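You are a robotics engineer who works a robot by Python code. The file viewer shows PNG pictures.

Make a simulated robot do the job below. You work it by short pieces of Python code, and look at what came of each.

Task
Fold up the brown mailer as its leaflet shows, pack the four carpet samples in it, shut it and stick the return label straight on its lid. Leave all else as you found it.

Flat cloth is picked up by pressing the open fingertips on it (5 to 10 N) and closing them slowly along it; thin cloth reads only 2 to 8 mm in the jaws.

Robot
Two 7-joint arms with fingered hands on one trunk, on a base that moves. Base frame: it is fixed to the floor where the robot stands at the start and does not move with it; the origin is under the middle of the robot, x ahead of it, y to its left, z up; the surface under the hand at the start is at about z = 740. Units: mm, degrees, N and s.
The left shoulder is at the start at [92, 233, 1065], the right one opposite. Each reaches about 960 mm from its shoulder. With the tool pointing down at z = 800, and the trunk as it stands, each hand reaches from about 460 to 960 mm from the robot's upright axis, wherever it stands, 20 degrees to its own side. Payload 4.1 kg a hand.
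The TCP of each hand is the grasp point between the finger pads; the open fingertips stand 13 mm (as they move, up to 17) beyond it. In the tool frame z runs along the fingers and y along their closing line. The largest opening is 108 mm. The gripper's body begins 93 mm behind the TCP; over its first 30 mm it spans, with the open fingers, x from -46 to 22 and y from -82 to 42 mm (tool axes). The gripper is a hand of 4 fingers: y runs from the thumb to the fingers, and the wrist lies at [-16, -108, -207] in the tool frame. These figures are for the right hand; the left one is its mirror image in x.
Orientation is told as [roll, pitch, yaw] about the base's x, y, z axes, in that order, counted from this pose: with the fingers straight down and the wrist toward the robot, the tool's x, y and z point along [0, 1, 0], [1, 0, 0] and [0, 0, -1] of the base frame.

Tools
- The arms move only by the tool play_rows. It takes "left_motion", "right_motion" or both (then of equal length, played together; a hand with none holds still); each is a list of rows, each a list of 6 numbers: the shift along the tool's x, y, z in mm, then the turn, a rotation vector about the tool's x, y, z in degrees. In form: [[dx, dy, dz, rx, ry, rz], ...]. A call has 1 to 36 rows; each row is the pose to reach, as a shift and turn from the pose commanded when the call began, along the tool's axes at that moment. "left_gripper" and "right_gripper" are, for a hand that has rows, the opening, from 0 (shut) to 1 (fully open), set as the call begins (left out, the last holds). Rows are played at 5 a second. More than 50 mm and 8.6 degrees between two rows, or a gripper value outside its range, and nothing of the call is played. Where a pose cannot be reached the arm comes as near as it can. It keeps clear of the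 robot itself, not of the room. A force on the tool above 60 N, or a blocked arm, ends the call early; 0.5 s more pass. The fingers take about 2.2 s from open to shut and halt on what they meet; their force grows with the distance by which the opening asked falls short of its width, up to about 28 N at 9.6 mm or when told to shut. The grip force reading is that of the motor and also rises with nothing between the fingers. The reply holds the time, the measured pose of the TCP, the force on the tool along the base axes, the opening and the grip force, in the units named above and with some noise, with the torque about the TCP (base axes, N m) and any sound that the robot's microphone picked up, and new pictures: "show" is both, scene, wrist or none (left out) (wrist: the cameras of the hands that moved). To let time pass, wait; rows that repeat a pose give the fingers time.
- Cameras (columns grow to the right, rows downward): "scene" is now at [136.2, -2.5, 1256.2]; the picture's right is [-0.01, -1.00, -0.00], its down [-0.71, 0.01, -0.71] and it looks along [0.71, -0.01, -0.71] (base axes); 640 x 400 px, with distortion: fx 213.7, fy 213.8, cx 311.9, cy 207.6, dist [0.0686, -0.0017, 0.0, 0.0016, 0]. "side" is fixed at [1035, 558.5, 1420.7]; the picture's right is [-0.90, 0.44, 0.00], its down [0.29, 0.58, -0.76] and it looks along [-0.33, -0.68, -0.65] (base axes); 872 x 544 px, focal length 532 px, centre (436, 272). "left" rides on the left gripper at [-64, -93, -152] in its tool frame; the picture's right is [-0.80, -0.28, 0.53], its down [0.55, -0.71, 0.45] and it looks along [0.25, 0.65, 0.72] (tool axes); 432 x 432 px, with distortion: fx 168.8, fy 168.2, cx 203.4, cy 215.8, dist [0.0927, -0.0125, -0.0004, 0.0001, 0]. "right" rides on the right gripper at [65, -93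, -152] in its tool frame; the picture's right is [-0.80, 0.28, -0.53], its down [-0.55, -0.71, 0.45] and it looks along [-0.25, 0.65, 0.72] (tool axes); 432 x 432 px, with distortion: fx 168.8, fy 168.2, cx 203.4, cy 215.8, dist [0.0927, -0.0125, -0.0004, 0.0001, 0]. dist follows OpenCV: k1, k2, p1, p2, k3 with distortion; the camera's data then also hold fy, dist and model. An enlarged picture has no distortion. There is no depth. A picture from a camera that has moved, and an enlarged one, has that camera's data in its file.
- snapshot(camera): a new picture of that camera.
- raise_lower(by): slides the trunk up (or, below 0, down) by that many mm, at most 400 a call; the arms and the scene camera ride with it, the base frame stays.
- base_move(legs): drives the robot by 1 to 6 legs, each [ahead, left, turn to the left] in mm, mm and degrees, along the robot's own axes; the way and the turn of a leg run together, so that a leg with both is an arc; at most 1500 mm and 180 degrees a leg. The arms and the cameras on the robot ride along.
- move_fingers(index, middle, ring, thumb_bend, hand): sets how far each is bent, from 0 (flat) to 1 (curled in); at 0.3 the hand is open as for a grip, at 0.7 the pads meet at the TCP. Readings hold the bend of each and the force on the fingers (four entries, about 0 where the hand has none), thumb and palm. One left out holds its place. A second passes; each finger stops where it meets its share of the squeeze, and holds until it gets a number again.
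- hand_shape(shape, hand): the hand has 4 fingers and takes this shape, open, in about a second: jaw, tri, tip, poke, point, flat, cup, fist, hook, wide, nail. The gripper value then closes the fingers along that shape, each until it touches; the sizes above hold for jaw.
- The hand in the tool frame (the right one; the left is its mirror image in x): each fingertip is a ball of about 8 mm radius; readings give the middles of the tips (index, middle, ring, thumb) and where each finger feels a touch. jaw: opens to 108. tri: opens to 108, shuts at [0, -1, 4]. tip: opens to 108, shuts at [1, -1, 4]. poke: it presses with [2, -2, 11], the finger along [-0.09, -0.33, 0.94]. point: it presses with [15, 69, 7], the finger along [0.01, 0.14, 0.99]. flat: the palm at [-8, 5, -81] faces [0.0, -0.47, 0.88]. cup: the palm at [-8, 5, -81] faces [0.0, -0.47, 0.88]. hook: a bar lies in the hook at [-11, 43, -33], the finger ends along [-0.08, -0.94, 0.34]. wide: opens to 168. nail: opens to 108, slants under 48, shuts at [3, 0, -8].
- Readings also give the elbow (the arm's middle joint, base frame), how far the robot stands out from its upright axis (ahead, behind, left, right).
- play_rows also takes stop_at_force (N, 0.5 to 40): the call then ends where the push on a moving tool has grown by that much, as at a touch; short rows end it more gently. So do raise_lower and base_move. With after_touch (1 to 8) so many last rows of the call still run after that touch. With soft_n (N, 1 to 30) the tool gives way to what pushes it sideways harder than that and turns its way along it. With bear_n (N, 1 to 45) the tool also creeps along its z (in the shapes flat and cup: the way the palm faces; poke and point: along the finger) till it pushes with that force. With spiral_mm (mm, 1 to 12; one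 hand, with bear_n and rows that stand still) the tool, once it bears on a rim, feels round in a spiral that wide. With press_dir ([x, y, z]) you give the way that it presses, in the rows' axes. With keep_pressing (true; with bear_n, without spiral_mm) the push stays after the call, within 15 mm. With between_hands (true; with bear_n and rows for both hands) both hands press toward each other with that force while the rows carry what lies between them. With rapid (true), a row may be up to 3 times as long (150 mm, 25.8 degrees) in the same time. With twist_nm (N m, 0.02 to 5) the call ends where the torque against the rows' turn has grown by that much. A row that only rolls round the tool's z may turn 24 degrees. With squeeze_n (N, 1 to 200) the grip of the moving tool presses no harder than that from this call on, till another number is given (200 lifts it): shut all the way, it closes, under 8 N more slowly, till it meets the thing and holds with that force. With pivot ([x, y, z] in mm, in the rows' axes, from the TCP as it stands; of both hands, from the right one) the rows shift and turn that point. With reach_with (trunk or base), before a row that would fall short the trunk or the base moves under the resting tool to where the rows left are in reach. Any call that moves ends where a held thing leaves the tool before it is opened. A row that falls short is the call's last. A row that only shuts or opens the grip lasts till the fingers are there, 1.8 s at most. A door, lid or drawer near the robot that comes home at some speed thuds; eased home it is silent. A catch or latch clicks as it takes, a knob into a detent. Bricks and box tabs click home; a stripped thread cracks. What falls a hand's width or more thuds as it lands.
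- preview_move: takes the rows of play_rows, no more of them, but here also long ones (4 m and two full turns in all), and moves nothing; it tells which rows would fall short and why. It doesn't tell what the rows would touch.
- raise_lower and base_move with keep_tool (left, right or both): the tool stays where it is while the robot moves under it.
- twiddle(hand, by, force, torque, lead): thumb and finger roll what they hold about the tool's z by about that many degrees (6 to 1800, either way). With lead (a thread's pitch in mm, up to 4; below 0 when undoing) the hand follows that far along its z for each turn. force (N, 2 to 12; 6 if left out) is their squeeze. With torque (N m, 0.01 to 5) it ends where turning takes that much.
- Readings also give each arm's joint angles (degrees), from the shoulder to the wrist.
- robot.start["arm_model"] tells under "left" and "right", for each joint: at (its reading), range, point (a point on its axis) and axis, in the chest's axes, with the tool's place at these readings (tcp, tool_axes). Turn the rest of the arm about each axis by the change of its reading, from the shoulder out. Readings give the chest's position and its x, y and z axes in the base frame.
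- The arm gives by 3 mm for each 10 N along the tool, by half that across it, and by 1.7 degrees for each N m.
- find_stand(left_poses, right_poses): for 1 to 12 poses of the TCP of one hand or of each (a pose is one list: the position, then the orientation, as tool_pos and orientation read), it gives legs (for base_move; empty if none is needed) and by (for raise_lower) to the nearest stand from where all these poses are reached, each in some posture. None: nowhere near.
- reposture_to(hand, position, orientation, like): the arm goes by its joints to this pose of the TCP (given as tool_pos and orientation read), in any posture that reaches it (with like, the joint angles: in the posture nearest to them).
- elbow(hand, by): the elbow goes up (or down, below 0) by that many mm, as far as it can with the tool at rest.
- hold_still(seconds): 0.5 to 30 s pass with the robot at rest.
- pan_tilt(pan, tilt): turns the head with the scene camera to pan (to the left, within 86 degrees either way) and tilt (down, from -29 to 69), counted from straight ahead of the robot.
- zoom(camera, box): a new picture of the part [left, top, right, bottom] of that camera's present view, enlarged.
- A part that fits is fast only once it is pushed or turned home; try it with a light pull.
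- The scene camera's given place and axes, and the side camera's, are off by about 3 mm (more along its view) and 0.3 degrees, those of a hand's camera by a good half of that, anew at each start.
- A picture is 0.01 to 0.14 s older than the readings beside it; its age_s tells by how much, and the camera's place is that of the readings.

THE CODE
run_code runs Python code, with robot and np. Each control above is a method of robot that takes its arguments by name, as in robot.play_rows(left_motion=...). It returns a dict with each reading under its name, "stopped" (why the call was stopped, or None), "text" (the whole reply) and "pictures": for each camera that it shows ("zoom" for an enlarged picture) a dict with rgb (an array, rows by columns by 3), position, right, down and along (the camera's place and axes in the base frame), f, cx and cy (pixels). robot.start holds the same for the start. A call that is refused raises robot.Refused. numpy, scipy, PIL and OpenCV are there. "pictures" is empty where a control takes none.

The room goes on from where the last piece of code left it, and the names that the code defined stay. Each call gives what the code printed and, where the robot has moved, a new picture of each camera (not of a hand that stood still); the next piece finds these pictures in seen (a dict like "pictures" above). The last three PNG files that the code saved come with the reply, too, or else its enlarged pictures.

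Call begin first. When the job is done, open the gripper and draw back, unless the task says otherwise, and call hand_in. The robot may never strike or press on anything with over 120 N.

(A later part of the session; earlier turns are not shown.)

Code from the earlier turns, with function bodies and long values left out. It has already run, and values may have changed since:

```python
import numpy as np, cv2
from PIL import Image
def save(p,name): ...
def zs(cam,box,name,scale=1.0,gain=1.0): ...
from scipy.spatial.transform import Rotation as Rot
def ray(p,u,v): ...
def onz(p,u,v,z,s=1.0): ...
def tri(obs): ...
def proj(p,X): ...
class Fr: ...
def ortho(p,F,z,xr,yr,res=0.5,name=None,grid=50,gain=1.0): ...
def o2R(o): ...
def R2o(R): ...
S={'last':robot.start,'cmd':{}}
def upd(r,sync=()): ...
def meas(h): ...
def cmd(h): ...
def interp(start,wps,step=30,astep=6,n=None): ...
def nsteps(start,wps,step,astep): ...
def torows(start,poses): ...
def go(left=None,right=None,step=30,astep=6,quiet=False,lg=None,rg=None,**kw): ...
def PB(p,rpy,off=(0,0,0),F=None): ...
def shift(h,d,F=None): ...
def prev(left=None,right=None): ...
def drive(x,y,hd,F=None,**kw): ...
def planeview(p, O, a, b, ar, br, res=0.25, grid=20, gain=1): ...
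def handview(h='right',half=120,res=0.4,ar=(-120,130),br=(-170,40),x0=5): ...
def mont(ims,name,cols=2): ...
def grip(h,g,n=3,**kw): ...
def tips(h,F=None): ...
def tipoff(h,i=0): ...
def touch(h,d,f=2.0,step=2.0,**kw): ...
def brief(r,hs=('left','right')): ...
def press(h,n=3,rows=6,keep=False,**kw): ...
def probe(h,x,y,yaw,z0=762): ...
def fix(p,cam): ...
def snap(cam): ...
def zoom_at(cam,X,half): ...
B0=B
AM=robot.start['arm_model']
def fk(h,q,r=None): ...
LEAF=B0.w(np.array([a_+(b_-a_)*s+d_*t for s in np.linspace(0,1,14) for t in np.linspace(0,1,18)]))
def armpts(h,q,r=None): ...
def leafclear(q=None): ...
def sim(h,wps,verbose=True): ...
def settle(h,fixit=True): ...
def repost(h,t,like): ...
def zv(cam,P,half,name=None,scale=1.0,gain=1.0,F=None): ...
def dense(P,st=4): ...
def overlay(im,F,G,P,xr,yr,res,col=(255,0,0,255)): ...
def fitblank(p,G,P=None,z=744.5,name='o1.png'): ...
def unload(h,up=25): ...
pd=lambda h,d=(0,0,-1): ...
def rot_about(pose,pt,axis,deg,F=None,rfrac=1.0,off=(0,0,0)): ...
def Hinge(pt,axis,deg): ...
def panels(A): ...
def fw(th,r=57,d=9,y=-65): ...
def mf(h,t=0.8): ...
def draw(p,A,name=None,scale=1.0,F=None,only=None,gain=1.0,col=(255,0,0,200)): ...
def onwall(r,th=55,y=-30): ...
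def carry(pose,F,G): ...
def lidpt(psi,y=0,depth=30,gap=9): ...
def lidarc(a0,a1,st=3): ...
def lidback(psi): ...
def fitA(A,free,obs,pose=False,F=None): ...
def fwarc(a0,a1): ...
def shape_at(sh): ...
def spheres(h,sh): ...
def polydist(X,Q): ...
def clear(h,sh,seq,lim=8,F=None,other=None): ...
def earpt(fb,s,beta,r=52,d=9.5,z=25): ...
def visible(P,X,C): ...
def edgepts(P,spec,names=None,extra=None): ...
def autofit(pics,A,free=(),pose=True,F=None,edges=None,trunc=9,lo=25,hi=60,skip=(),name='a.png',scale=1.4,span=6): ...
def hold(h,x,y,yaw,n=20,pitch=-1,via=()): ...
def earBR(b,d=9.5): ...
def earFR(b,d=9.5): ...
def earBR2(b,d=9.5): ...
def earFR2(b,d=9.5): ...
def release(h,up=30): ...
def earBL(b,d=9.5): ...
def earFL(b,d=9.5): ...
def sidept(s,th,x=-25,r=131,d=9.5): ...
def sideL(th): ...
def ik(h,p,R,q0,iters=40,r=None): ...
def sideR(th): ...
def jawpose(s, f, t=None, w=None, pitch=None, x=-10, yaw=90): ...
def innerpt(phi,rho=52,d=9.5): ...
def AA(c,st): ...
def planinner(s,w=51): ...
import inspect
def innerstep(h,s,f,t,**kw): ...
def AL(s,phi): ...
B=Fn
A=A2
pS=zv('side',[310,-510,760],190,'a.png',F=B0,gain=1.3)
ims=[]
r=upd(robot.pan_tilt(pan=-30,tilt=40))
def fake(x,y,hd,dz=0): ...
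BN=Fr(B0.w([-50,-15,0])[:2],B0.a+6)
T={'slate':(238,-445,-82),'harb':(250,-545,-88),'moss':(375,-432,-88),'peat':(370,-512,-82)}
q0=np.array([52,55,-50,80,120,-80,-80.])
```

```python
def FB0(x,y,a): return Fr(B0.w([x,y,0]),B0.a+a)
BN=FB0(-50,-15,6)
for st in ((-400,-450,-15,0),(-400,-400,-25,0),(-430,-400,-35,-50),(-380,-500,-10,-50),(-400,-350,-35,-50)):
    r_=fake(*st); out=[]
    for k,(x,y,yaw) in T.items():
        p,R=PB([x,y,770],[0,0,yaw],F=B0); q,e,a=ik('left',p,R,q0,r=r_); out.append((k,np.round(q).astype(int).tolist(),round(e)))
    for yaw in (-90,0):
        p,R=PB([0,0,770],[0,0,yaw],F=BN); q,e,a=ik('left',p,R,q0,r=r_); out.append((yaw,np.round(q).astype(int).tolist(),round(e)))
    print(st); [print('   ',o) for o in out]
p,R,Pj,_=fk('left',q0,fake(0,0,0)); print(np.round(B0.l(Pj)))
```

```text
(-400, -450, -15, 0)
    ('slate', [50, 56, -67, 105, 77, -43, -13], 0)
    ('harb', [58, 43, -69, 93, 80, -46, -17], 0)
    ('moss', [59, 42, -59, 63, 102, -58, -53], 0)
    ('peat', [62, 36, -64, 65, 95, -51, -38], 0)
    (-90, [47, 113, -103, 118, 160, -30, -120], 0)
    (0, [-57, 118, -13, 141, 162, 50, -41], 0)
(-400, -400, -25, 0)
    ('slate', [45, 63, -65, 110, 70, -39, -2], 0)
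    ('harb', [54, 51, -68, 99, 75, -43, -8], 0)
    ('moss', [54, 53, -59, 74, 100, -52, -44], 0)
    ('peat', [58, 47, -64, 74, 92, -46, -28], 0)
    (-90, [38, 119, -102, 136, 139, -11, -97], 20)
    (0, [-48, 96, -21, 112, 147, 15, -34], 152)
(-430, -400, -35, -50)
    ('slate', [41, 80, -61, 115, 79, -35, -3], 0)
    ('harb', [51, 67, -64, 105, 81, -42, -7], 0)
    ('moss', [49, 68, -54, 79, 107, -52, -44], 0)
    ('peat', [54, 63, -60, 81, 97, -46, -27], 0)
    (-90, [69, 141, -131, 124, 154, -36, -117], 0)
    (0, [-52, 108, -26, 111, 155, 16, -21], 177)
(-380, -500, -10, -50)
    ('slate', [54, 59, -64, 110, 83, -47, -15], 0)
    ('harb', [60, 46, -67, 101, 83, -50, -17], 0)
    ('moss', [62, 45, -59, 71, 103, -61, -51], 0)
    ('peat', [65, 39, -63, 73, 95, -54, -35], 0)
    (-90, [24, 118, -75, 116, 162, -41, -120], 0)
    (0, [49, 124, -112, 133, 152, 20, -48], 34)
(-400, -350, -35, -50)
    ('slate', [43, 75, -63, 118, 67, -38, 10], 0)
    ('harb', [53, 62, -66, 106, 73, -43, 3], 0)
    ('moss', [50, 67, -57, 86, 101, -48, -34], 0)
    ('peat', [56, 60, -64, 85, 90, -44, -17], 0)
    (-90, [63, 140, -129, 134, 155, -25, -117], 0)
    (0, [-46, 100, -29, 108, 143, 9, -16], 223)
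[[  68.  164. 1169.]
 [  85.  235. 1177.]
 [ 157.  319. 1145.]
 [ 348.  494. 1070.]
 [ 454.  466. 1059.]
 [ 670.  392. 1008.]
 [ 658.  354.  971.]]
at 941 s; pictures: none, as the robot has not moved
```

```python
print(np.round(B0.l(LEAF).min(0)),np.round(B0.l(LEAF).max(0)),len(LEAF))
def boxcloud(A,F):
    out=[]
    for n,Q in panels(A).items():
        for i in range(len(Q)):
            a,b=Q[i],Q[(i+1)%len(Q)]
            out+=[a+(b-a)*t for t in np.linspace(0,1,max(2,int(np.linalg.norm(b-a)/20)))]
        out.append(Q.mean(0))
    return F.w(np.array(out))
DISP=B0.w(np.array([(x,y,820) for x in np.linspace(170,320,6) for y in np.linspace(-200,-320,6)]))
def armclear(h,q,r=None,F=None,A_=None):
    L=armpts(h,q,r); o={}
    for n,C in (('leaf',LEAF),('box',boxcloud(A_ or A,F or B)),('disp',DISP)):
        D=np.linalg.norm(C[:,None]-L[None],axis=2).min(0); o[n]=(round(D[:17].min()),round(D[17]))
    return o
for st in ((-480,-400,-5,0),(-470,-450,0,0),(-500,-350,-15,0),(-450,-480,5,0),(-500,-420,-15,0)):
    r_=fake(*st); out=[]
    for k,(x,y,yaw) in T.items():
        p,R=PB([x,y,770],[0,0,yaw],F=B0); q,e,a=ik('left',p,R,q0,r=r_); out.append((k,np.round(q).astype(int).tolist(),round(e),armclear('left',q,r_,BN)))
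    for yaw in (-90,):
        p,R=PB([0,0,770],[0,0,yaw],F=BN); q,e,a=ik('left',p,R,q0,r=r_); out.append((yaw,np.round(q).astype(int).tolist(),round(e),armclear('left',q,r_,BN)))
    print(st); [print('   ',o) for o in out]
```

```text
[ -97. -861.  741.] [  93. -415. 1001.] 252
(-480, -400, -5, 0)
    ('slate', [65, 28, -67, 70, 91, -50, -34], 0, {'leaf': (164, 142), 'box': (68, 229), 'disp': (124, 111)})
    ('harb', [72, 10, -64, 42, 97, -55, -49], 0, {'leaf': (101, 146), 'box': (171, 321), 'disp': (166, 169)})
    ('moss', [68, 19, -54, 42, 92, -58, -59], 55, {'leaf': (192, 208), 'box': (118, 251), 'disp': (130, 108)})
    ('peat', [71, 15, -64, 45, 92, -48, -44], 61, {'leaf': (145, 175), 'box': (146, 301), 'disp': (159, 143)})
    (-90, [18, 94, -49, 119, 118, -40, -71], 0, {'leaf': (486, 511), 'box': (60, 112), 'disp': (355, 413)})
(-470, -450, 0, 0)
    ('slate', [65, 27, -67, 69, 93, -53, -38], 0, {'leaf': (165, 142), 'box': (87, 228), 'disp': (124, 111)})
    ('harb', [71, 10, -65, 46, 97, -57, -51], 0, {'leaf': (96, 146), 'box': (174, 321), 'disp': (165, 169)})
    ('moss', [69, 17, -55, 43, 92, -59, -61], 57, {'leaf': (178, 203), 'box': (134, 251), 'disp': (132, 109)})
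    ('peat', [72, 10, -58, 37, 92, -53, -53], 54, {'leaf': (120, 182), 'box': (177, 310), 'disp': (157, 146)})
    (-90, [21, 90, -47, 112, 120, -48, -77], 0, {'leaf': (486, 511), 'box': (64, 112), 'disp': (355, 413)})
(-500, -350, -15, 0)
    ('slate', [62, 36, -67, 73, 89, -47, -28], 0, {'leaf': (163, 142), 'box': (51, 229), 'disp': (124, 111)})
    ('harb', [69, 18, -64, 46, 96, -53, -44], 0, {'leaf': (114, 146), 'box': (153, 321), 'disp': (168, 169)})
    ('moss', [66, 25, -51, 40, 92, -58, -58], 47, {'leaf': (202, 219), 'box': (107, 258), 'disp': (128, 108)})
    ('peat', [69, 20, -60, 40, 92, -49, -45], 53, {'leaf': (153, 186), 'box': (142, 307), 'disp': (157, 141)})
    (-90, [10, 102, -49, 124, 124, -26, -72], 0, {'leaf': (486, 511), 'box': (61, 112), 'disp': (355, 413)})
(-450, -480, 5, 0)
    ('slate', [65, 25, -67, 71, 93, -54, -40], 0, {'leaf': (166, 142), 'box': (94, 229), 'disp': (124, 111)})
    ('harb', [71, 9, -66, 50, 96, -57, -50], 0, {'leaf': (96, 146), 'box': (171, 321), 'disp': (166, 169)})
    ('moss', [69, 15, -56, 45, 92, -60, -62], 58, {'leaf': (174, 201), 'box': (137, 252), 'disp': (133, 110)})
    ('peat', [72, 8, -60, 40, 92, -54, -53], 52, {'leaf': (117, 183), 'box': (177, 312), 'disp': (157, 148)})
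    (-90, [25, 86, -48, 109, 119, -54, -79], 0, {'leaf': (486, 511), 'box': (65, 112), 'disp': (355, 413)})
(-500, -420, -15, 0)
    ('slate', [58, 44, -65, 78, 92, -48, -32], 0, {'leaf': (164, 142), 'box': (64, 229), 'disp': (124, 111)})
    ('harb', [65, 29, -64, 60, 95, -53, -41], 0, {'leaf': (120, 146), 'box': (139, 321), 'disp': (170, 169)})
    ('moss', [64, 29, -47, 40, 92, -62, -63], 38, {'leaf': (180, 226), 'box': (137, 270), 'disp': (129, 108)})
    ('peat', [69, 20, -49, 30, 91, -57, -58], 33, {'leaf': (117, 206), 'box': (189, 328), 'disp': (153, 147)})
    (-90, [4, 105, -46, 113, 144, -34, -95], 0, {'leaf': (486, 510), 'box': (71, 112), 'disp': (355, 413)})
at 941 s; pictures: none, as the robot has not moved
```

```python
BN=FB0(-65,50,5)
for st in ((-400,-480,-10,0),(-400,-480,-10,60),(-380,-520,0,50),(-410,-440,-15,50),(-390,-470,-5,40)):
    r_=fake(*st); out=[]
    for k,(x,y,yaw) in T.items():
        p,R=PB([x,y,770],[0,0,yaw],F=B0); q,e,a=ik('left',p,R,q0,r=r_); out.append((k,np.round(q).astype(int).tolist(),round(e),armclear('left',q,r_,BN)))
    for yaw in (-90,):
        p,R=PB([-8,0,770],[0,0,yaw],F=BN); q,e,a=ik('left',p,R,q0,r=r_); out.append((yaw,np.round(q).astype(int).tolist(),round(e),armclear('left',q,r_,BN)))
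    print(st); [print('   ',o) for o in out]
```

```text
(-400, -480, -10, 0)
    ('slate', [53, 52, -67, 101, 81, -45, -19], 0, {'leaf': (162, 142), 'box': (61, 293), 'disp': (124, 111)})
    ('harb', [59, 39, -69, 91, 83, -48, -23], 0, {'leaf': (159, 146), 'box': (138, 386), 'disp': (180, 169)})
    ('moss', [62, 36, -58, 56, 102, -61, -59], 0, {'leaf': (223, 274), 'box': (166, 366), 'disp': (137, 105)})
    ('peat', [64, 31, -63, 59, 97, -54, -44], 0, {'leaf': (183, 249), 'box': (189, 420), 'disp': (169, 149)})
    (-90, [-27, 103, -21, 102, 147, -47, -111], 26, {'leaf': (477, 567), 'box': (41, 101), 'disp': (388, 446)})
(-400, -480, -10, 60)
    ('slate', [49, 48, -68, 95, 80, -42, -24], 0, {'leaf': (162, 142), 'box': (91, 293), 'disp': (124, 111)})
    ('harb', [56, 35, -70, 84, 83, -45, -28], 0, {'leaf': (153, 146), 'box': (162, 386), 'disp': (177, 169)})
    ('moss', [60, 29, -57, 43, 103, -60, -68], 0, {'leaf': (203, 274), 'box': (213, 366), 'disp': (137, 105)})
    ('peat', [62, 24, -62, 47, 98, -52, -53], 0, {'leaf': (166, 248), 'box': (232, 420), 'disp': (164, 149)})
    (-90, [-9, 101, -46, 99, 157, -43, -125], 0, {'leaf': (496, 579), 'box': (58, 112), 'disp': (416, 472)})
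(-380, -520, 0, 50)
    ('slate', [53, 41, -69, 92, 83, -46, -30], 0, {'leaf': (163, 142), 'box': (98, 293), 'disp': (124, 111)})
    ('harb', [59, 28, -71, 82, 85, -48, -33], 0, {'leaf': (141, 146), 'box': (164, 386), 'disp': (174, 169)})
    ('moss', [67, 16, -56, 28, 103, -66, -78], 0, {'leaf': (161, 274), 'box': (253, 366), 'disp': (137, 105)})
    ('peat', [67, 14, -61, 39, 99, -56, -60], 0, {'leaf': (139, 248), 'box': (254, 420), 'disp': (160, 149)})
    (-90, [3, 95, -45, 96, 140, -52, -113], 0, {'leaf': (496, 579), 'box': (66, 112), 'disp': (416, 472)})
(-410, -440, -15, 50)
    ('slate', [49, 51, -68, 97, 77, -40, -17], 0, {'leaf': (162, 142), 'box': (81, 293), 'disp': (124, 111)})
    ('harb', [56, 38, -70, 85, 81, -43, -23], 0, {'leaf': (160, 146), 'box': (154, 386), 'disp': (180, 169)})
    ('moss', [59, 34, -58, 50, 102, -58, -62], 0, {'leaf': (225, 274), 'box': (190, 366), 'disp': (137, 105)})
    ('peat', [61, 28, -62, 50, 97, -50, -48], 0, {'leaf': (182, 248), 'box': (216, 420), 'disp': (167, 149)})
    (-90, [-42, 102, -15, 104, 159, -37, -125], 0, {'leaf': (510, 579), 'box': (58, 112), 'disp': (416, 472)})
(-390, -470, -5, 40)
    ('slate', [53, 42, -70, 95, 79, -45, -22], 0, {'leaf': (162, 142), 'box': (74, 293), 'disp': (124, 111)})
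    ('harb', [60, 29, -71, 82, 83, -47, -27], 0, {'leaf': (152, 146), 'box': (153, 386), 'disp': (177, 169)})
    ('moss', [65, 23, -59, 41, 102, -62, -67], 0, {'leaf': (200, 274), 'box': (204, 366), 'disp': (137, 105)})
    ('peat', [66, 17, -62, 43, 98, -54, -53], 0, {'leaf': (160, 249), 'box': (228, 420), 'disp': (164, 149)})
    (-90, [-2, 102, -46, 105, 147, -42, -115], 0, {'leaf': (507, 579), 'box': (65, 112), 'disp': (416, 472)})
at 941 s; pictures: none, as the robot has not moved
```

```python
upd(robot.pan_tilt(pan=0,tilt=45))
g0=PB([-8,104.5,782],[0,0,-90])
go(left=[PB([-8,104.5,870],[0,0,-90])],lg=0.3,quiet=True); settle('left')
go(left=[g0],step=12,quiet=True); settle('left')
r=grip('left',0,6,squeeze_n=12); brief(r,['left']); print(tips('left'))
g1=carry(cmd('left'),B,BN)
r=go(left=[g1],step=5,astep=1.0)
r=grip('left',0.3,4); brief(r,['left'])
r=go(left=[shift('left',[0,0,90]),shift('left',[-50,20,150])],step=15)
ps=[snap(c) for c in ('left','right')]+[zv('side',[0,0,800],220,F=BN),zv('scene',[0,0,800],220,F=BN)]
B=BN
A2,Fn=autofit(ps,A,free=('f','b','lid','sL','sR'),pose=True,name='a.png')
```

```text
left B [ -8.5 103.9 781.6] rpyB [  0.1  -0.6 -90. ] F [ 1.  -0.6 -0.2] w 6.0 ff [6.4, 2.4, 2.0, 0.0, 10.6, 0.0] q [ 51  55 -57  95 107 -69 -68]
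[[-17.6  94.1 778. ]
 [  1.4  94.6 778.5]
 [ 19.3  94.1 781.8]
 [ -8.9 115.8 778.5]]
left B [ 35.2 110.2 780.6] rpyB [ -0.2  -0.1 -83.6] F [ 0.6 -1.2 -0.4] w 6.0 ff [6.5, 2.2, 1.7, 0.0, 10.1, 0.0] q [ 53  51 -57  87 106 -68 -65]
left B [ 35.2 110.3 780.7] rpyB [ -0.1   0.  -83.6] F [-0.1 -0.3  0.5] w 31.8 ff [0.1, 0.1, 0.1, 0.0, 0.1, 0.0] q [ 53  51 -57  87 106 -68 -65]
left B [-17.  132.6 933.4] rpyB [ -0.1   0.  -83.7] F [-0.4  0.3  0.3] w 32.4 ff [0.0, 0.1, 0.0, 0.0, 0.0, 0.1] q [ 59  67 -50 104 116 -74 -56]
{'f': 87.8, 'b': 84.5, 'lid': 2.8, 'sL': 91.6, 'sR': 90.9} B0 [-63.2  48. ] 5.6 cost 0.43
at 960 s; pictures: scene, left, side, a.png
```

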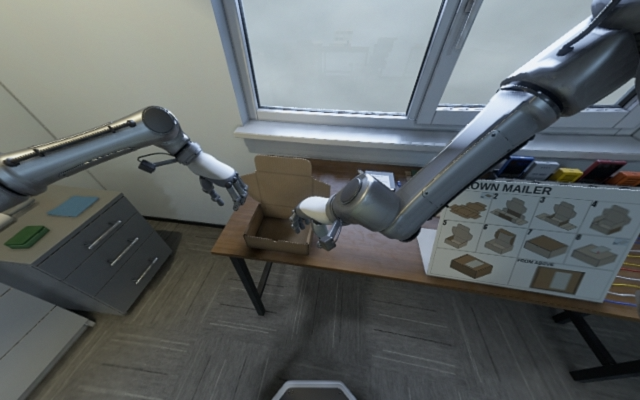

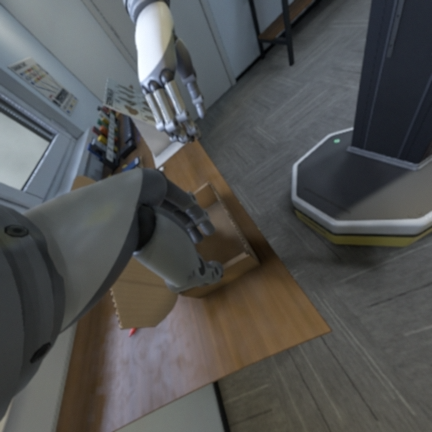

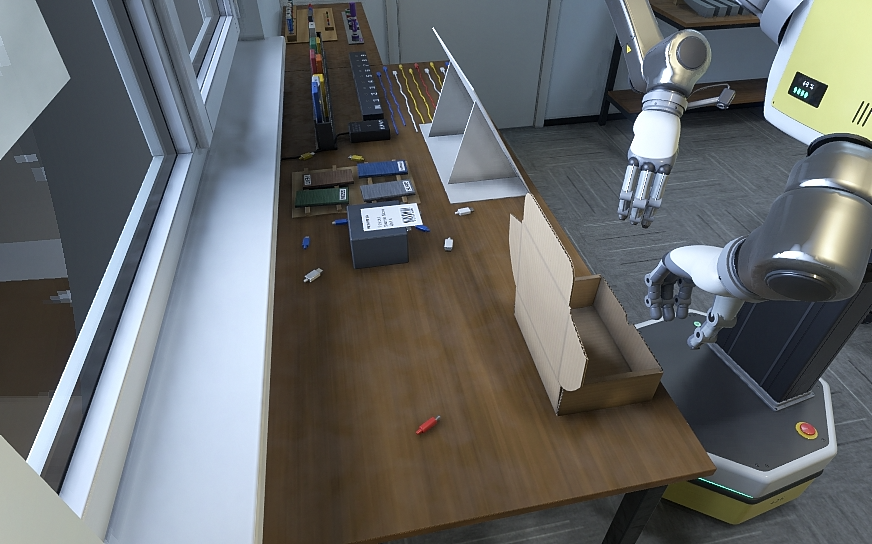

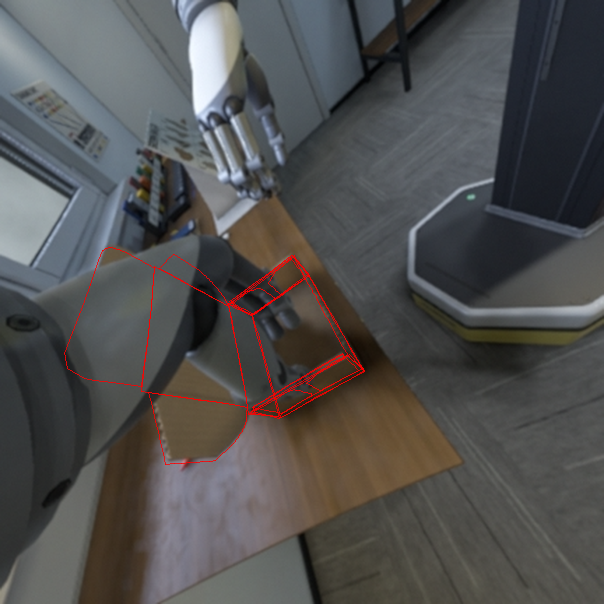

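```python
B=Fn;A=A2
def RF():
    x,y,h=S['last']['robot x, y, heading']; return Fr(np.array([x,y,0.]),h)
F=RF(); print(F.l(meas('right')[0]),R2o(F.R.T@meas('right')[1]),F.l(meas('left')[0]),R2o(F.R.T@meas('left')[1]))
wr=[PB([520,-60,1050],[0,-15,40],F=F),PB([520,-300,1130],[0,-30,10],F=F),PB([330,-600,1130],[0,-30,-35],F=F)]
for i in range(1,4): q,e,c=sim('right',wr[:i])
print(prev(right=wr))
print(np.round(F.l(armpts('right',q))[[0,4,12,16]]))
```

```text
[468.1  11.4 929. ] [ 0.1 -4.7 44.7] [584.7 249.5 933.4] [  -0.1    0.  -100.4]
sim right q [ 123   66 -133  139    8  -30  114] err 0.0 0.0 leaf 329
sim right q [ 118  108 -133  139    3  -29  101] err 42.3 5.3 leaf 245
sim right q [ 59 136 -94 139   0 -46 119] err 98.6 6.2 leaf 245
right hand would fall short: row 2, 3 (row 2: joint 3, 4 at its end (1 is at the shoulder); short by 153.0 mm and 21.0 degrees; another posture of the arm reaches the last pose; with reach_with the robot looks for a place from which the rows are in reach)
right fingertips at the last pose, as now bent (base frame): [[241.0, -550.0, 1143.0], [230.0, -564.0, 1143.0], [216.0, -577.0, 1146.0], [187.0, -520.0, 1108.0]]
[[  39. -320. 1234.]
 [ -49. -543. 1357.]
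 [ 215. -509. 1228.]
 [ 292. -536. 1189.]]
at 960 s; pictures: scene, side
```

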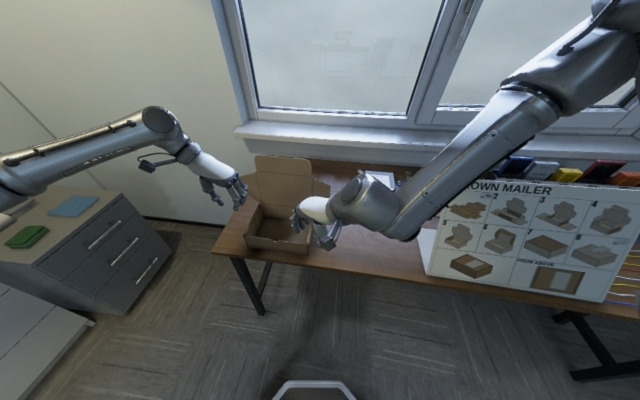

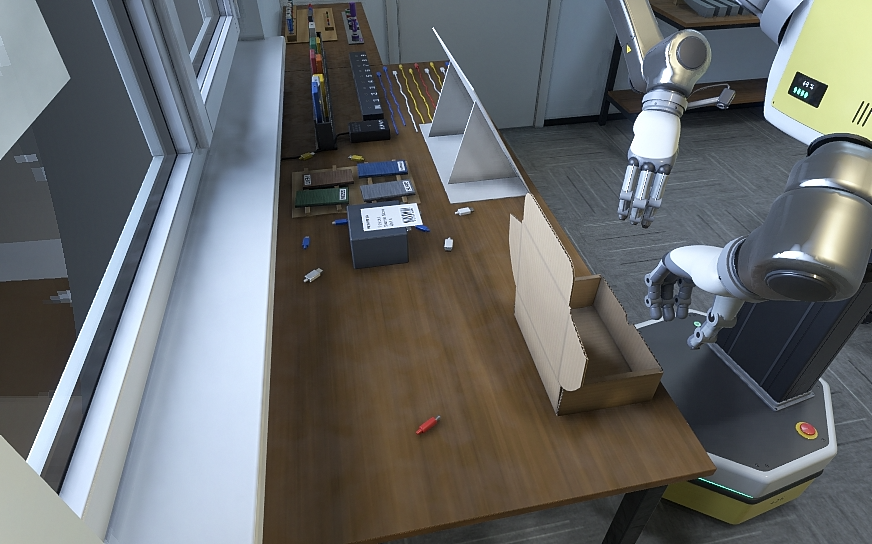

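```python
wr=[PB([520,-30,1030],[0,-10,45],F=F),PB([640,-150,1100],[0,-20,25],F=F),PB([660,-400,1100],[0,-20,5],F=F),PB([480,-680,1100],[0,-20,-25],F=F),PB([200,-740,1060],[0,-10,-55],F=F)]
for i in range(1,6): q,e,c=sim('right',wr[:i])
print(prev(right=wr))
print(np.round(F.l(armpts('right',q))[[0,4,12,16]]))
print(np.round(B0.l(np.array([p for p,_ in wr]))))
```

```text
sim right q [ 124   59 -133  135   12  -25  113] err 0.0 0.0 leaf 330
sim right q [ 126   71 -137  125   15  -25  113] err 0.0 0.0 leaf 271
sim right q [ 129   93 -145  118   31  -23   88] err 0.0 0.0 leaf 209
sim right q [ 132  135 -131  120   52  -50   48] err 0.0 0.0 leaf 209
sim right q [  34  145 -100  111  -23   -4  161] err 60.7 3.0 leaf 209
every row is in reach
right fingertips at the last pose, as now bent (base frame): [[93.0, -689.0, 1060.0], [77.0, -698.0, 1060.0], [61.0, -707.0, 1064.0], [49.0, -635.0, 1049.0]]
[[  42. -304. 1253.]
 [ -40. -492. 1429.]
 [ 118. -647. 1236.]
 [ 163. -701. 1170.]]
[[-122. -113. 1030.]
 [  25. -197. 1100.]
 [ 111. -432. 1100.]
 [  12. -750. 1100.]
 [-242. -882. 1060.]]
at 960 s; pictures: scene, side
```

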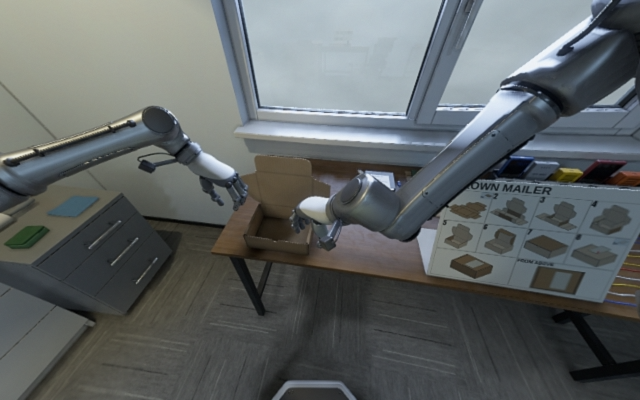

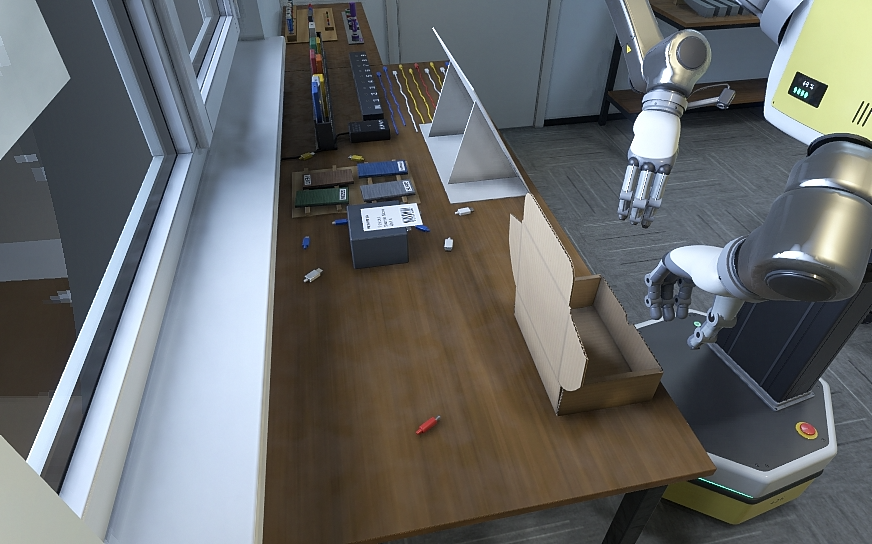

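```python
r=go(right=wr[:3],step=30)
pR=zv('right',[310,-500,770],170,'a.png',F=B0,gain=1.2,scale=1.8)
r=go(right=wr[3:4],step=30)
upd(robot.pan_tilt(pan=-45,tilt=42))
pLf=zv('scene',[-20,-650,870],260,'b.png',F=B0,scale=1.6,gain=1.3)
```

```text
right B [ 125.1 -493.6 1099.6] rpyB [  0.1 -20.3  14.9] F [ 0.3 -0.8 -0.5] w 55.0 ff [0.1, 0.0, 0.0, 0.1, 0.0, 0.1] q [ 112   97 -122  121   39  -30   78]
right B [  -5.8 -799.7 1096. ] rpyB [  0.4 -19.9 -15.1] F [ 0.  -0.1 -0.5] w 55.0 ff [0.0, 0.0, 0.0, 0.1, 0.1, 0.1] q [ 110  131 -119  122   49  -40   58]
at 969 s; pictures: scene, right, side, a.png, b.png
```

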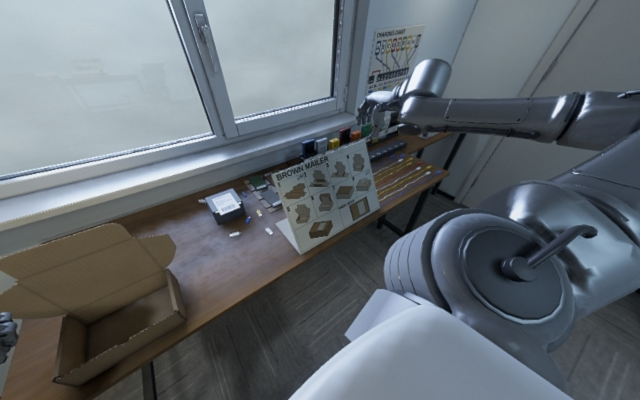

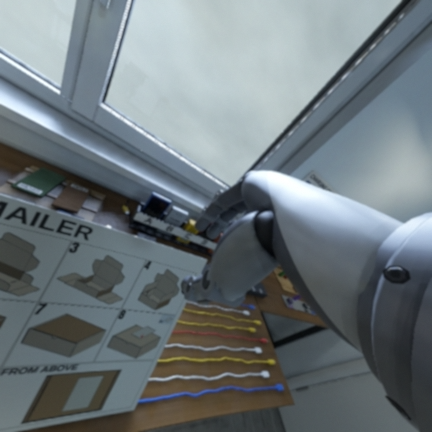

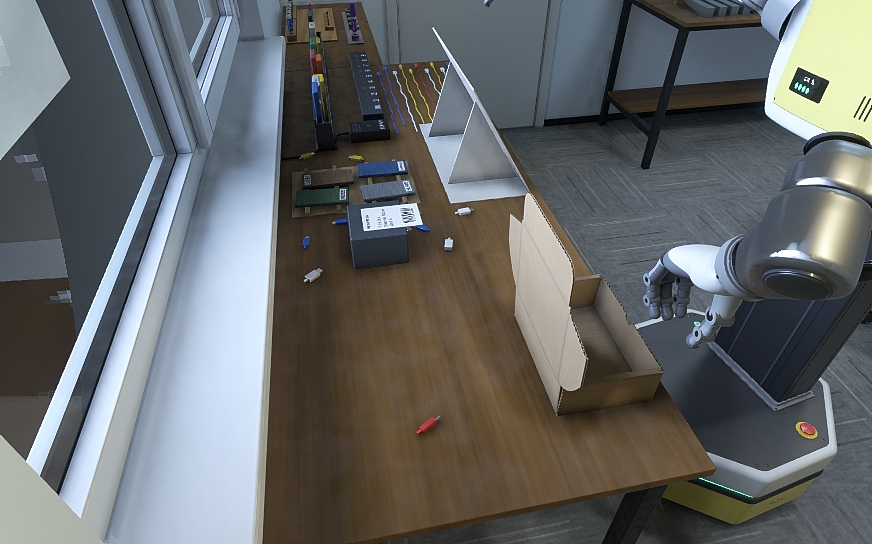

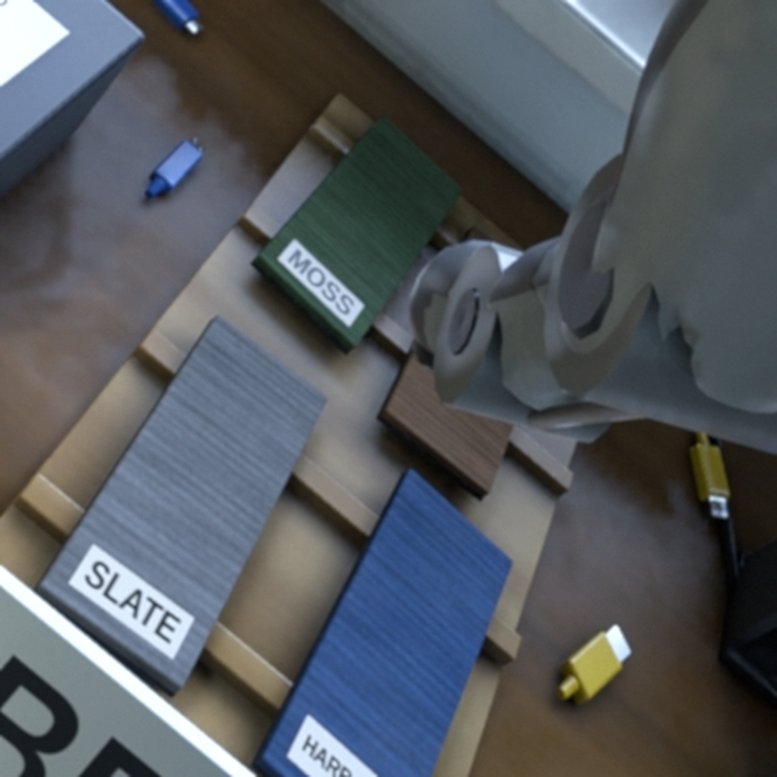

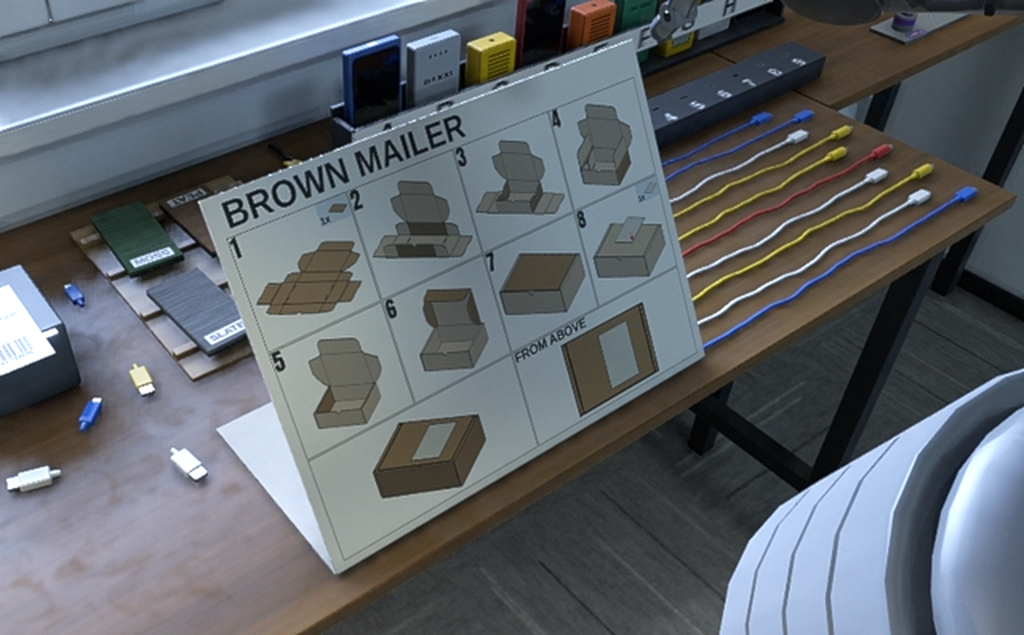

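```python
pA=zs('right',[10,355,140,432],'a.png',2.0,1.5)
pB=zs('right',[10,280,190,380],'b.png',2.0,1.5)
pC=zv('scene',[-65,-545,790],75,'c.png',F=B0,scale=1.3,gain=1.4)
# sample top corners: side (pS, scale1) / right (pR, 1.8)
C={'slate FL(far-left)':((456,331),(216,317)),'slate FR':((447,292),(327,398)),'slate NL':((632,309),(38,589)),'slate NR':((617,271),(174,689)),
'harb FL':((443,251),(409,468)),'harb FR':((438,217),(513,561)),'moss FL':((225,349),(383,117)),'moss FR':((230,309),(462,190)),'moss NL':((409,337),(255,260)),'moss NR':((407,297),(349,343)),'peat NL':((424,268),(381,414)),'peat NR':((417,235),(484,490))}
for k,(a,b) in C.items():
    X,e=tri([(pS,*a,1),(pR,*b,1.8)]); print(k,B0.l(X),e)
```

```text
slate FL(far-left) [ 290.5 -423.5  762.6] [4.4, 4.4]
slate FR [ 299.9 -480.4  760.3] [1.8, 1.8]
slate NL [ 173.  -442.5  762.6] [3.3, 3.3]
slate NR [ 181.6 -498.2  760.3] [1.9, 1.9]
harb FL [ 302.2 -525.5  765.5] [3.1, 3.1]
harb FR [ 308.6 -585.   760.8] [1.7, 1.7]
moss FL [ 441.8 -414.2  763.5] [3.5, 3.5]
moss FR [ 446.3 -471.   760.2] [2.0, 2.0]
moss NL [ 322.  -418.4  763.5] [3.6, 3.6]
moss NR [ 326.6 -473.4  761.6] [2.2, 2.2]
peat NL [ 313.8 -503.7  764. ] [4.6, 4.6]
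peat NR [ 322.9 -559.1  761.2] [1.8, 1.8]
at 969 s; pictures: a.png, b.png, c.png
```

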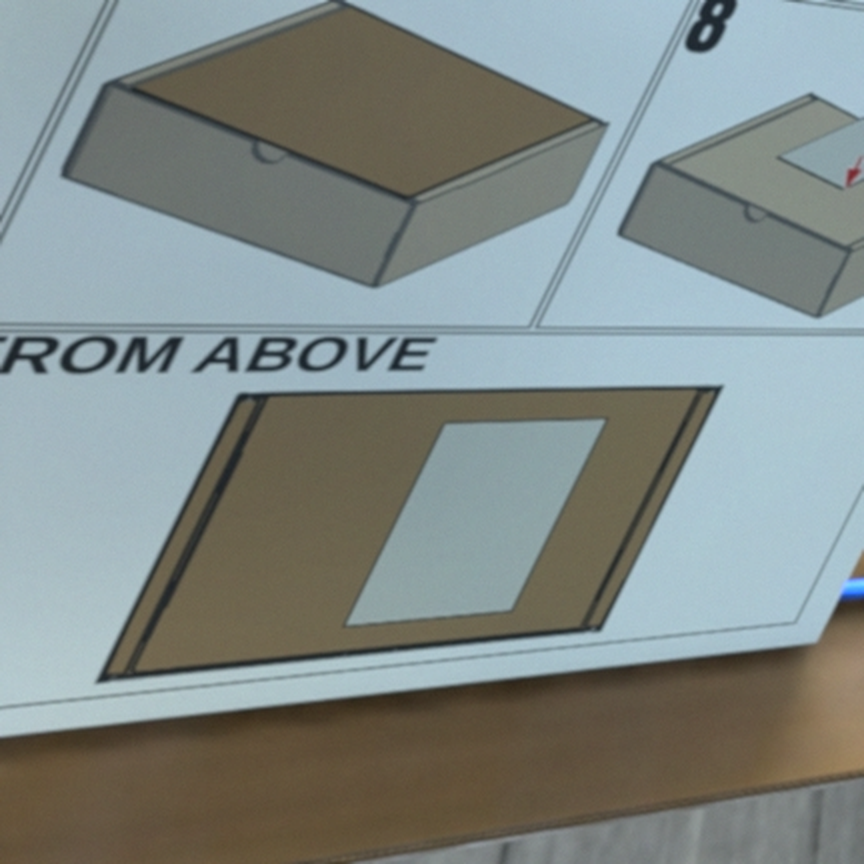

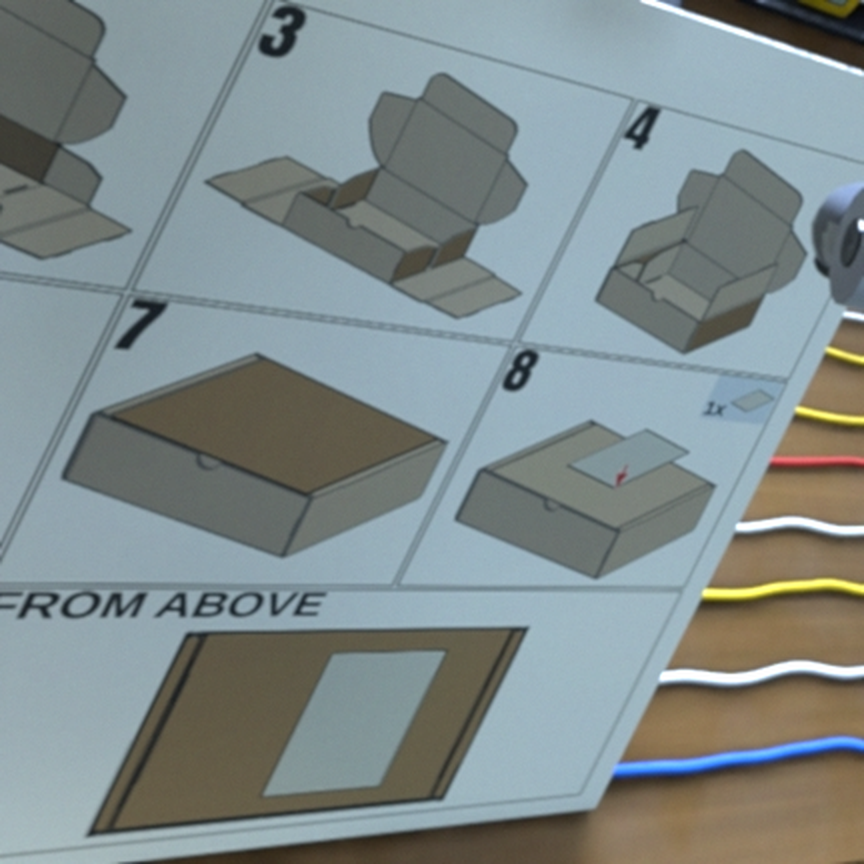

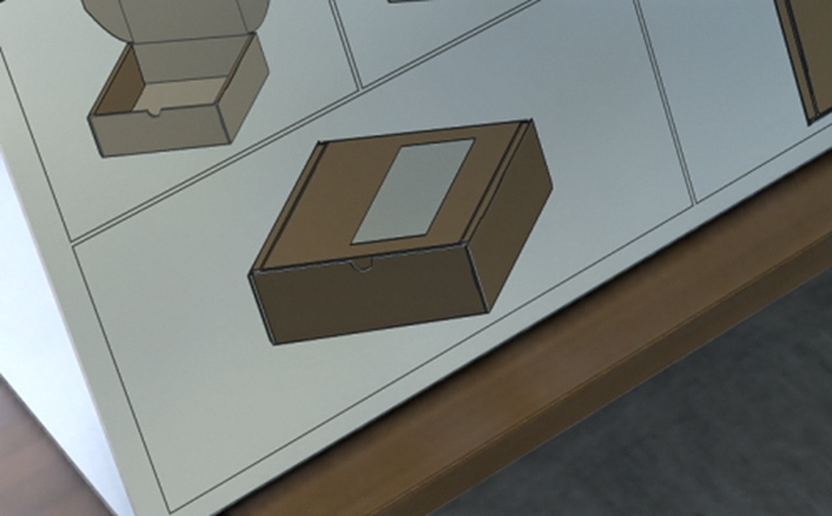

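```python
H=cv2.getPerspectiveTransform(np.float32([(240,395),(722,386),(600,630),(99,681)]),np.float32([(76.5,110),(76.5,-110),(-76.5,-110),(-76.5,110)]))
lab=cv2.perspectiveTransform(np.float32([[(445,423),(607,419),(514,610),(345,627)]]),H)[0]; print(lab.round(1),lab.mean(0))
print('lid edges',cv2.perspectiveTransform(np.float32([[(266,397),(702,389),(584,628),(133,674)]]),H)[0].round(1))
for k,(a,b) in C.items(): print(k,B0.l(onz(pR,*b,761,1.8)),B0.l(onz(pS,*a,761,1)))
# left hand up, clear of lid, before driving
F=RF()
wl=[PB([560,250,1090],[0,-10,-80],F=F)]
print(sim('left',wl)); print(prev(left=wl))
```

```text
[[ 58.1  17.8]
 [ 57.7 -58.6]
 [-58.1 -59.7]
 [-58.9  17.2]] [ -0.3 -20.8]
lid edges [[  75.2   99.3]
 [  74.9 -100.1]
 [ -74.1 -100.8]
 [ -74.5   97.8]]
slate FL(far-left) [ 286.4 -422.2  761. ] [ 294.4 -431.3  761. ]
slate FR [ 297.2 -479.6  761. ] [ 301.3 -481.6  761. ]
slate NL [ 170.2 -441.5  761. ] [ 175.6 -448.4  761. ]
slate NR [ 179.2 -497.4  761. ] [ 183.2 -499.1  761. ]
harb FL [ 301.9 -525.1  761. ] [ 305.2 -537.6  761. ]
harb FR [ 306.4 -584.   761. ] [ 309.9 -587.1  761. ]
moss FL [ 439.5 -413.2  761. ] [ 445.7 -422.9  761. ]
moss FR [ 442.6 -470.2  761. ] [ 447.8 -472.7  761. ]
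moss NL [ 319.7 -417.3  761. ] [ 325.4 -426.7  761. ]
moss NR [ 324.3 -472.7  761. ] [ 328.5 -477.5  761. ]
peat NL [ 310.6 -502.3  761. ] [ 318.  -515.2  761. ]
peat NR [ 320.9 -558.3  761. ] [ 324.4 -562.   761. ]
sim left q [ 62  81 -41 113 126 -64 -35] err 0.0 0.0 leaf 999
(array([ 62. ,  80.6, -40.8, 112.6, 125.8, -64.4, -35. ]), np.float64(0.0017758714466357892), 999)
every row is in reach
left fingertips at the last pose, as now bent (base frame): [[515.0, 262.0, 1091.0], [534.0, 264.0, 1091.0], [551.0, 265.0, 1095.0], [522.0, 311.0, 1083.0]]
at 969 s; pictures: scene, side
```

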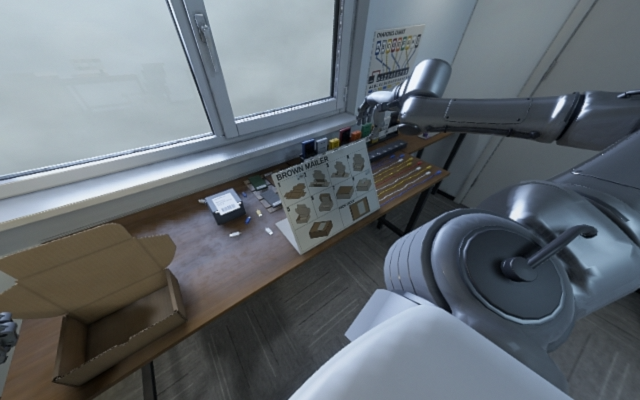

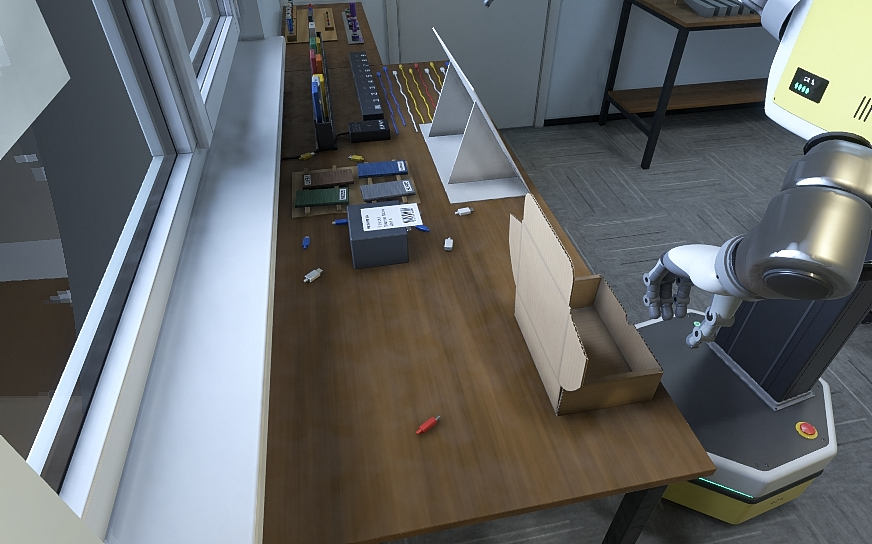

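```python
go(left=wl,lg=0.7)
upd(robot.pan_tilt(pan=0,tilt=45))
r=upd(robot.raise_lower(by=40),('left','right'))
r=drive(-580,-500,0,F=B0)
if not r['stopped']: r=drive(-390,-520,0,F=B0)
brief(r)
```

```text
left B [ -83.7  128.5 1091.5] rpyB [  0.4 -10.1 -70.4] F [-0.2  1.4  0.9] w 77.6 ff [0.1, 0.0, 0.0, 0.0, 0.1, 0.0] q [ 63  82 -41 113 127 -64 -35]
robot [-603.9 -416.5    0. ] 15.2 stopped in leg 1: the robot was blocked (the scanner: something stands in the base's way); the commanded pose is now the measured one
left B [ -66.   -71.8 1131.7] rpyB [ -0.1 -10.3 -70.5] F [-0.6 -0.5 -0.3] w 77.6 ff [0.0, 0.0, 0.0, 0.0, 0.1, 0.0] q [ 63  82 -40 113 127 -64 -35]
right B [    8.4 -1000.6  1137.9] rpyB [  0.2 -19.9 -15.3] F [1.  0.1 0.3] w 55.0 ff [0.0, 0.1, 0.0, 0.0, 0.0, 0.1] q [ 109  131 -117  122   51  -40   57]
  >> ["stopped in leg 1: the robot was blocked (the scanner: something stands in the base's way); the commanded pose is now the measured one"]
at 980 s; pictures: scene, right, left, side
```

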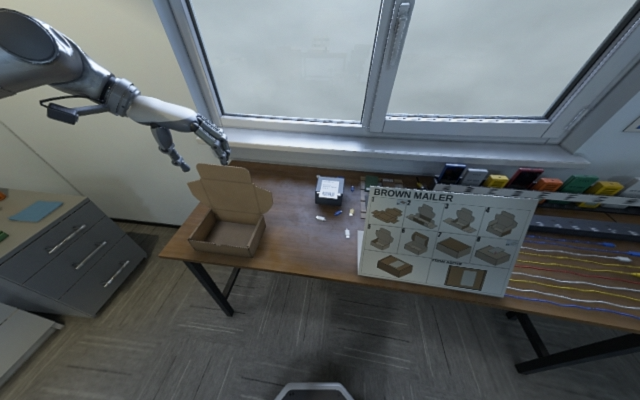

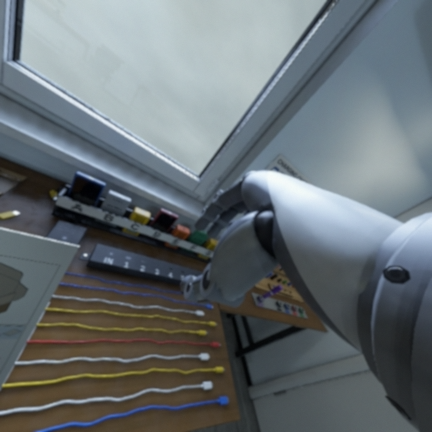

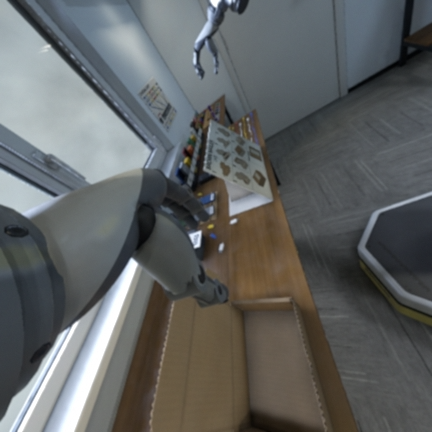

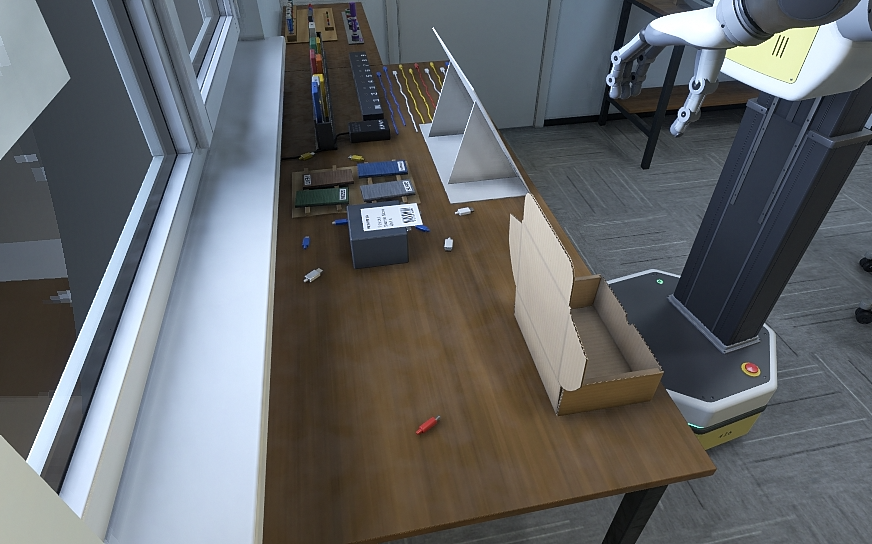

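```python
p=snap('side')
for u,v in ((866,268),(864,319)): print('caster',B0.l(onz(p,u,v,10)))
for u,v in ((657,270),(776,335),(775,388),(703,420),(610,278)): print('base top',B0.l(onz(p,u,v,250)),B0.l(onz(p,u,v,180)))
print(r['stands out'])
zs('side',[560,150,872,480],'a.png',1.0,1.3)
r=upd(robot.pan_tilt(pan=-86,tilt=69)); Image.fromarray(np.clip(r['pictures']['scene']['rgb']*1.4,0,255).astype(np.uint8)).resize((960,600)).save('b.png')
r=upd(robot.pan_tilt(pan=0,tilt=55))
zs('right',[200,250,432,432],'c.png',1.5,1.5)
```

```text
caster [-1687.2  -899.1    10. ]
caster [-1475.2  -624.8    10. ]
base top [-648.5 -695.3  250. ] [-700.6 -773.5  180. ]
base top [-879.9 -375.6  250. ] [-945.9 -434.6  180. ]
base top [-766.9 -192.2  250. ] [-826.1 -240.2  180. ]
base top [-527.  -113.3  250. ] [-571.8 -156.5  180. ]
base top [-475.9 -669.4  250. ] [-517.6 -746.   180. ]
[611.0, 289.0, 649.0, 736.0]
at 984 s; pictures: scene, side, a.png, b.png, c.png
```

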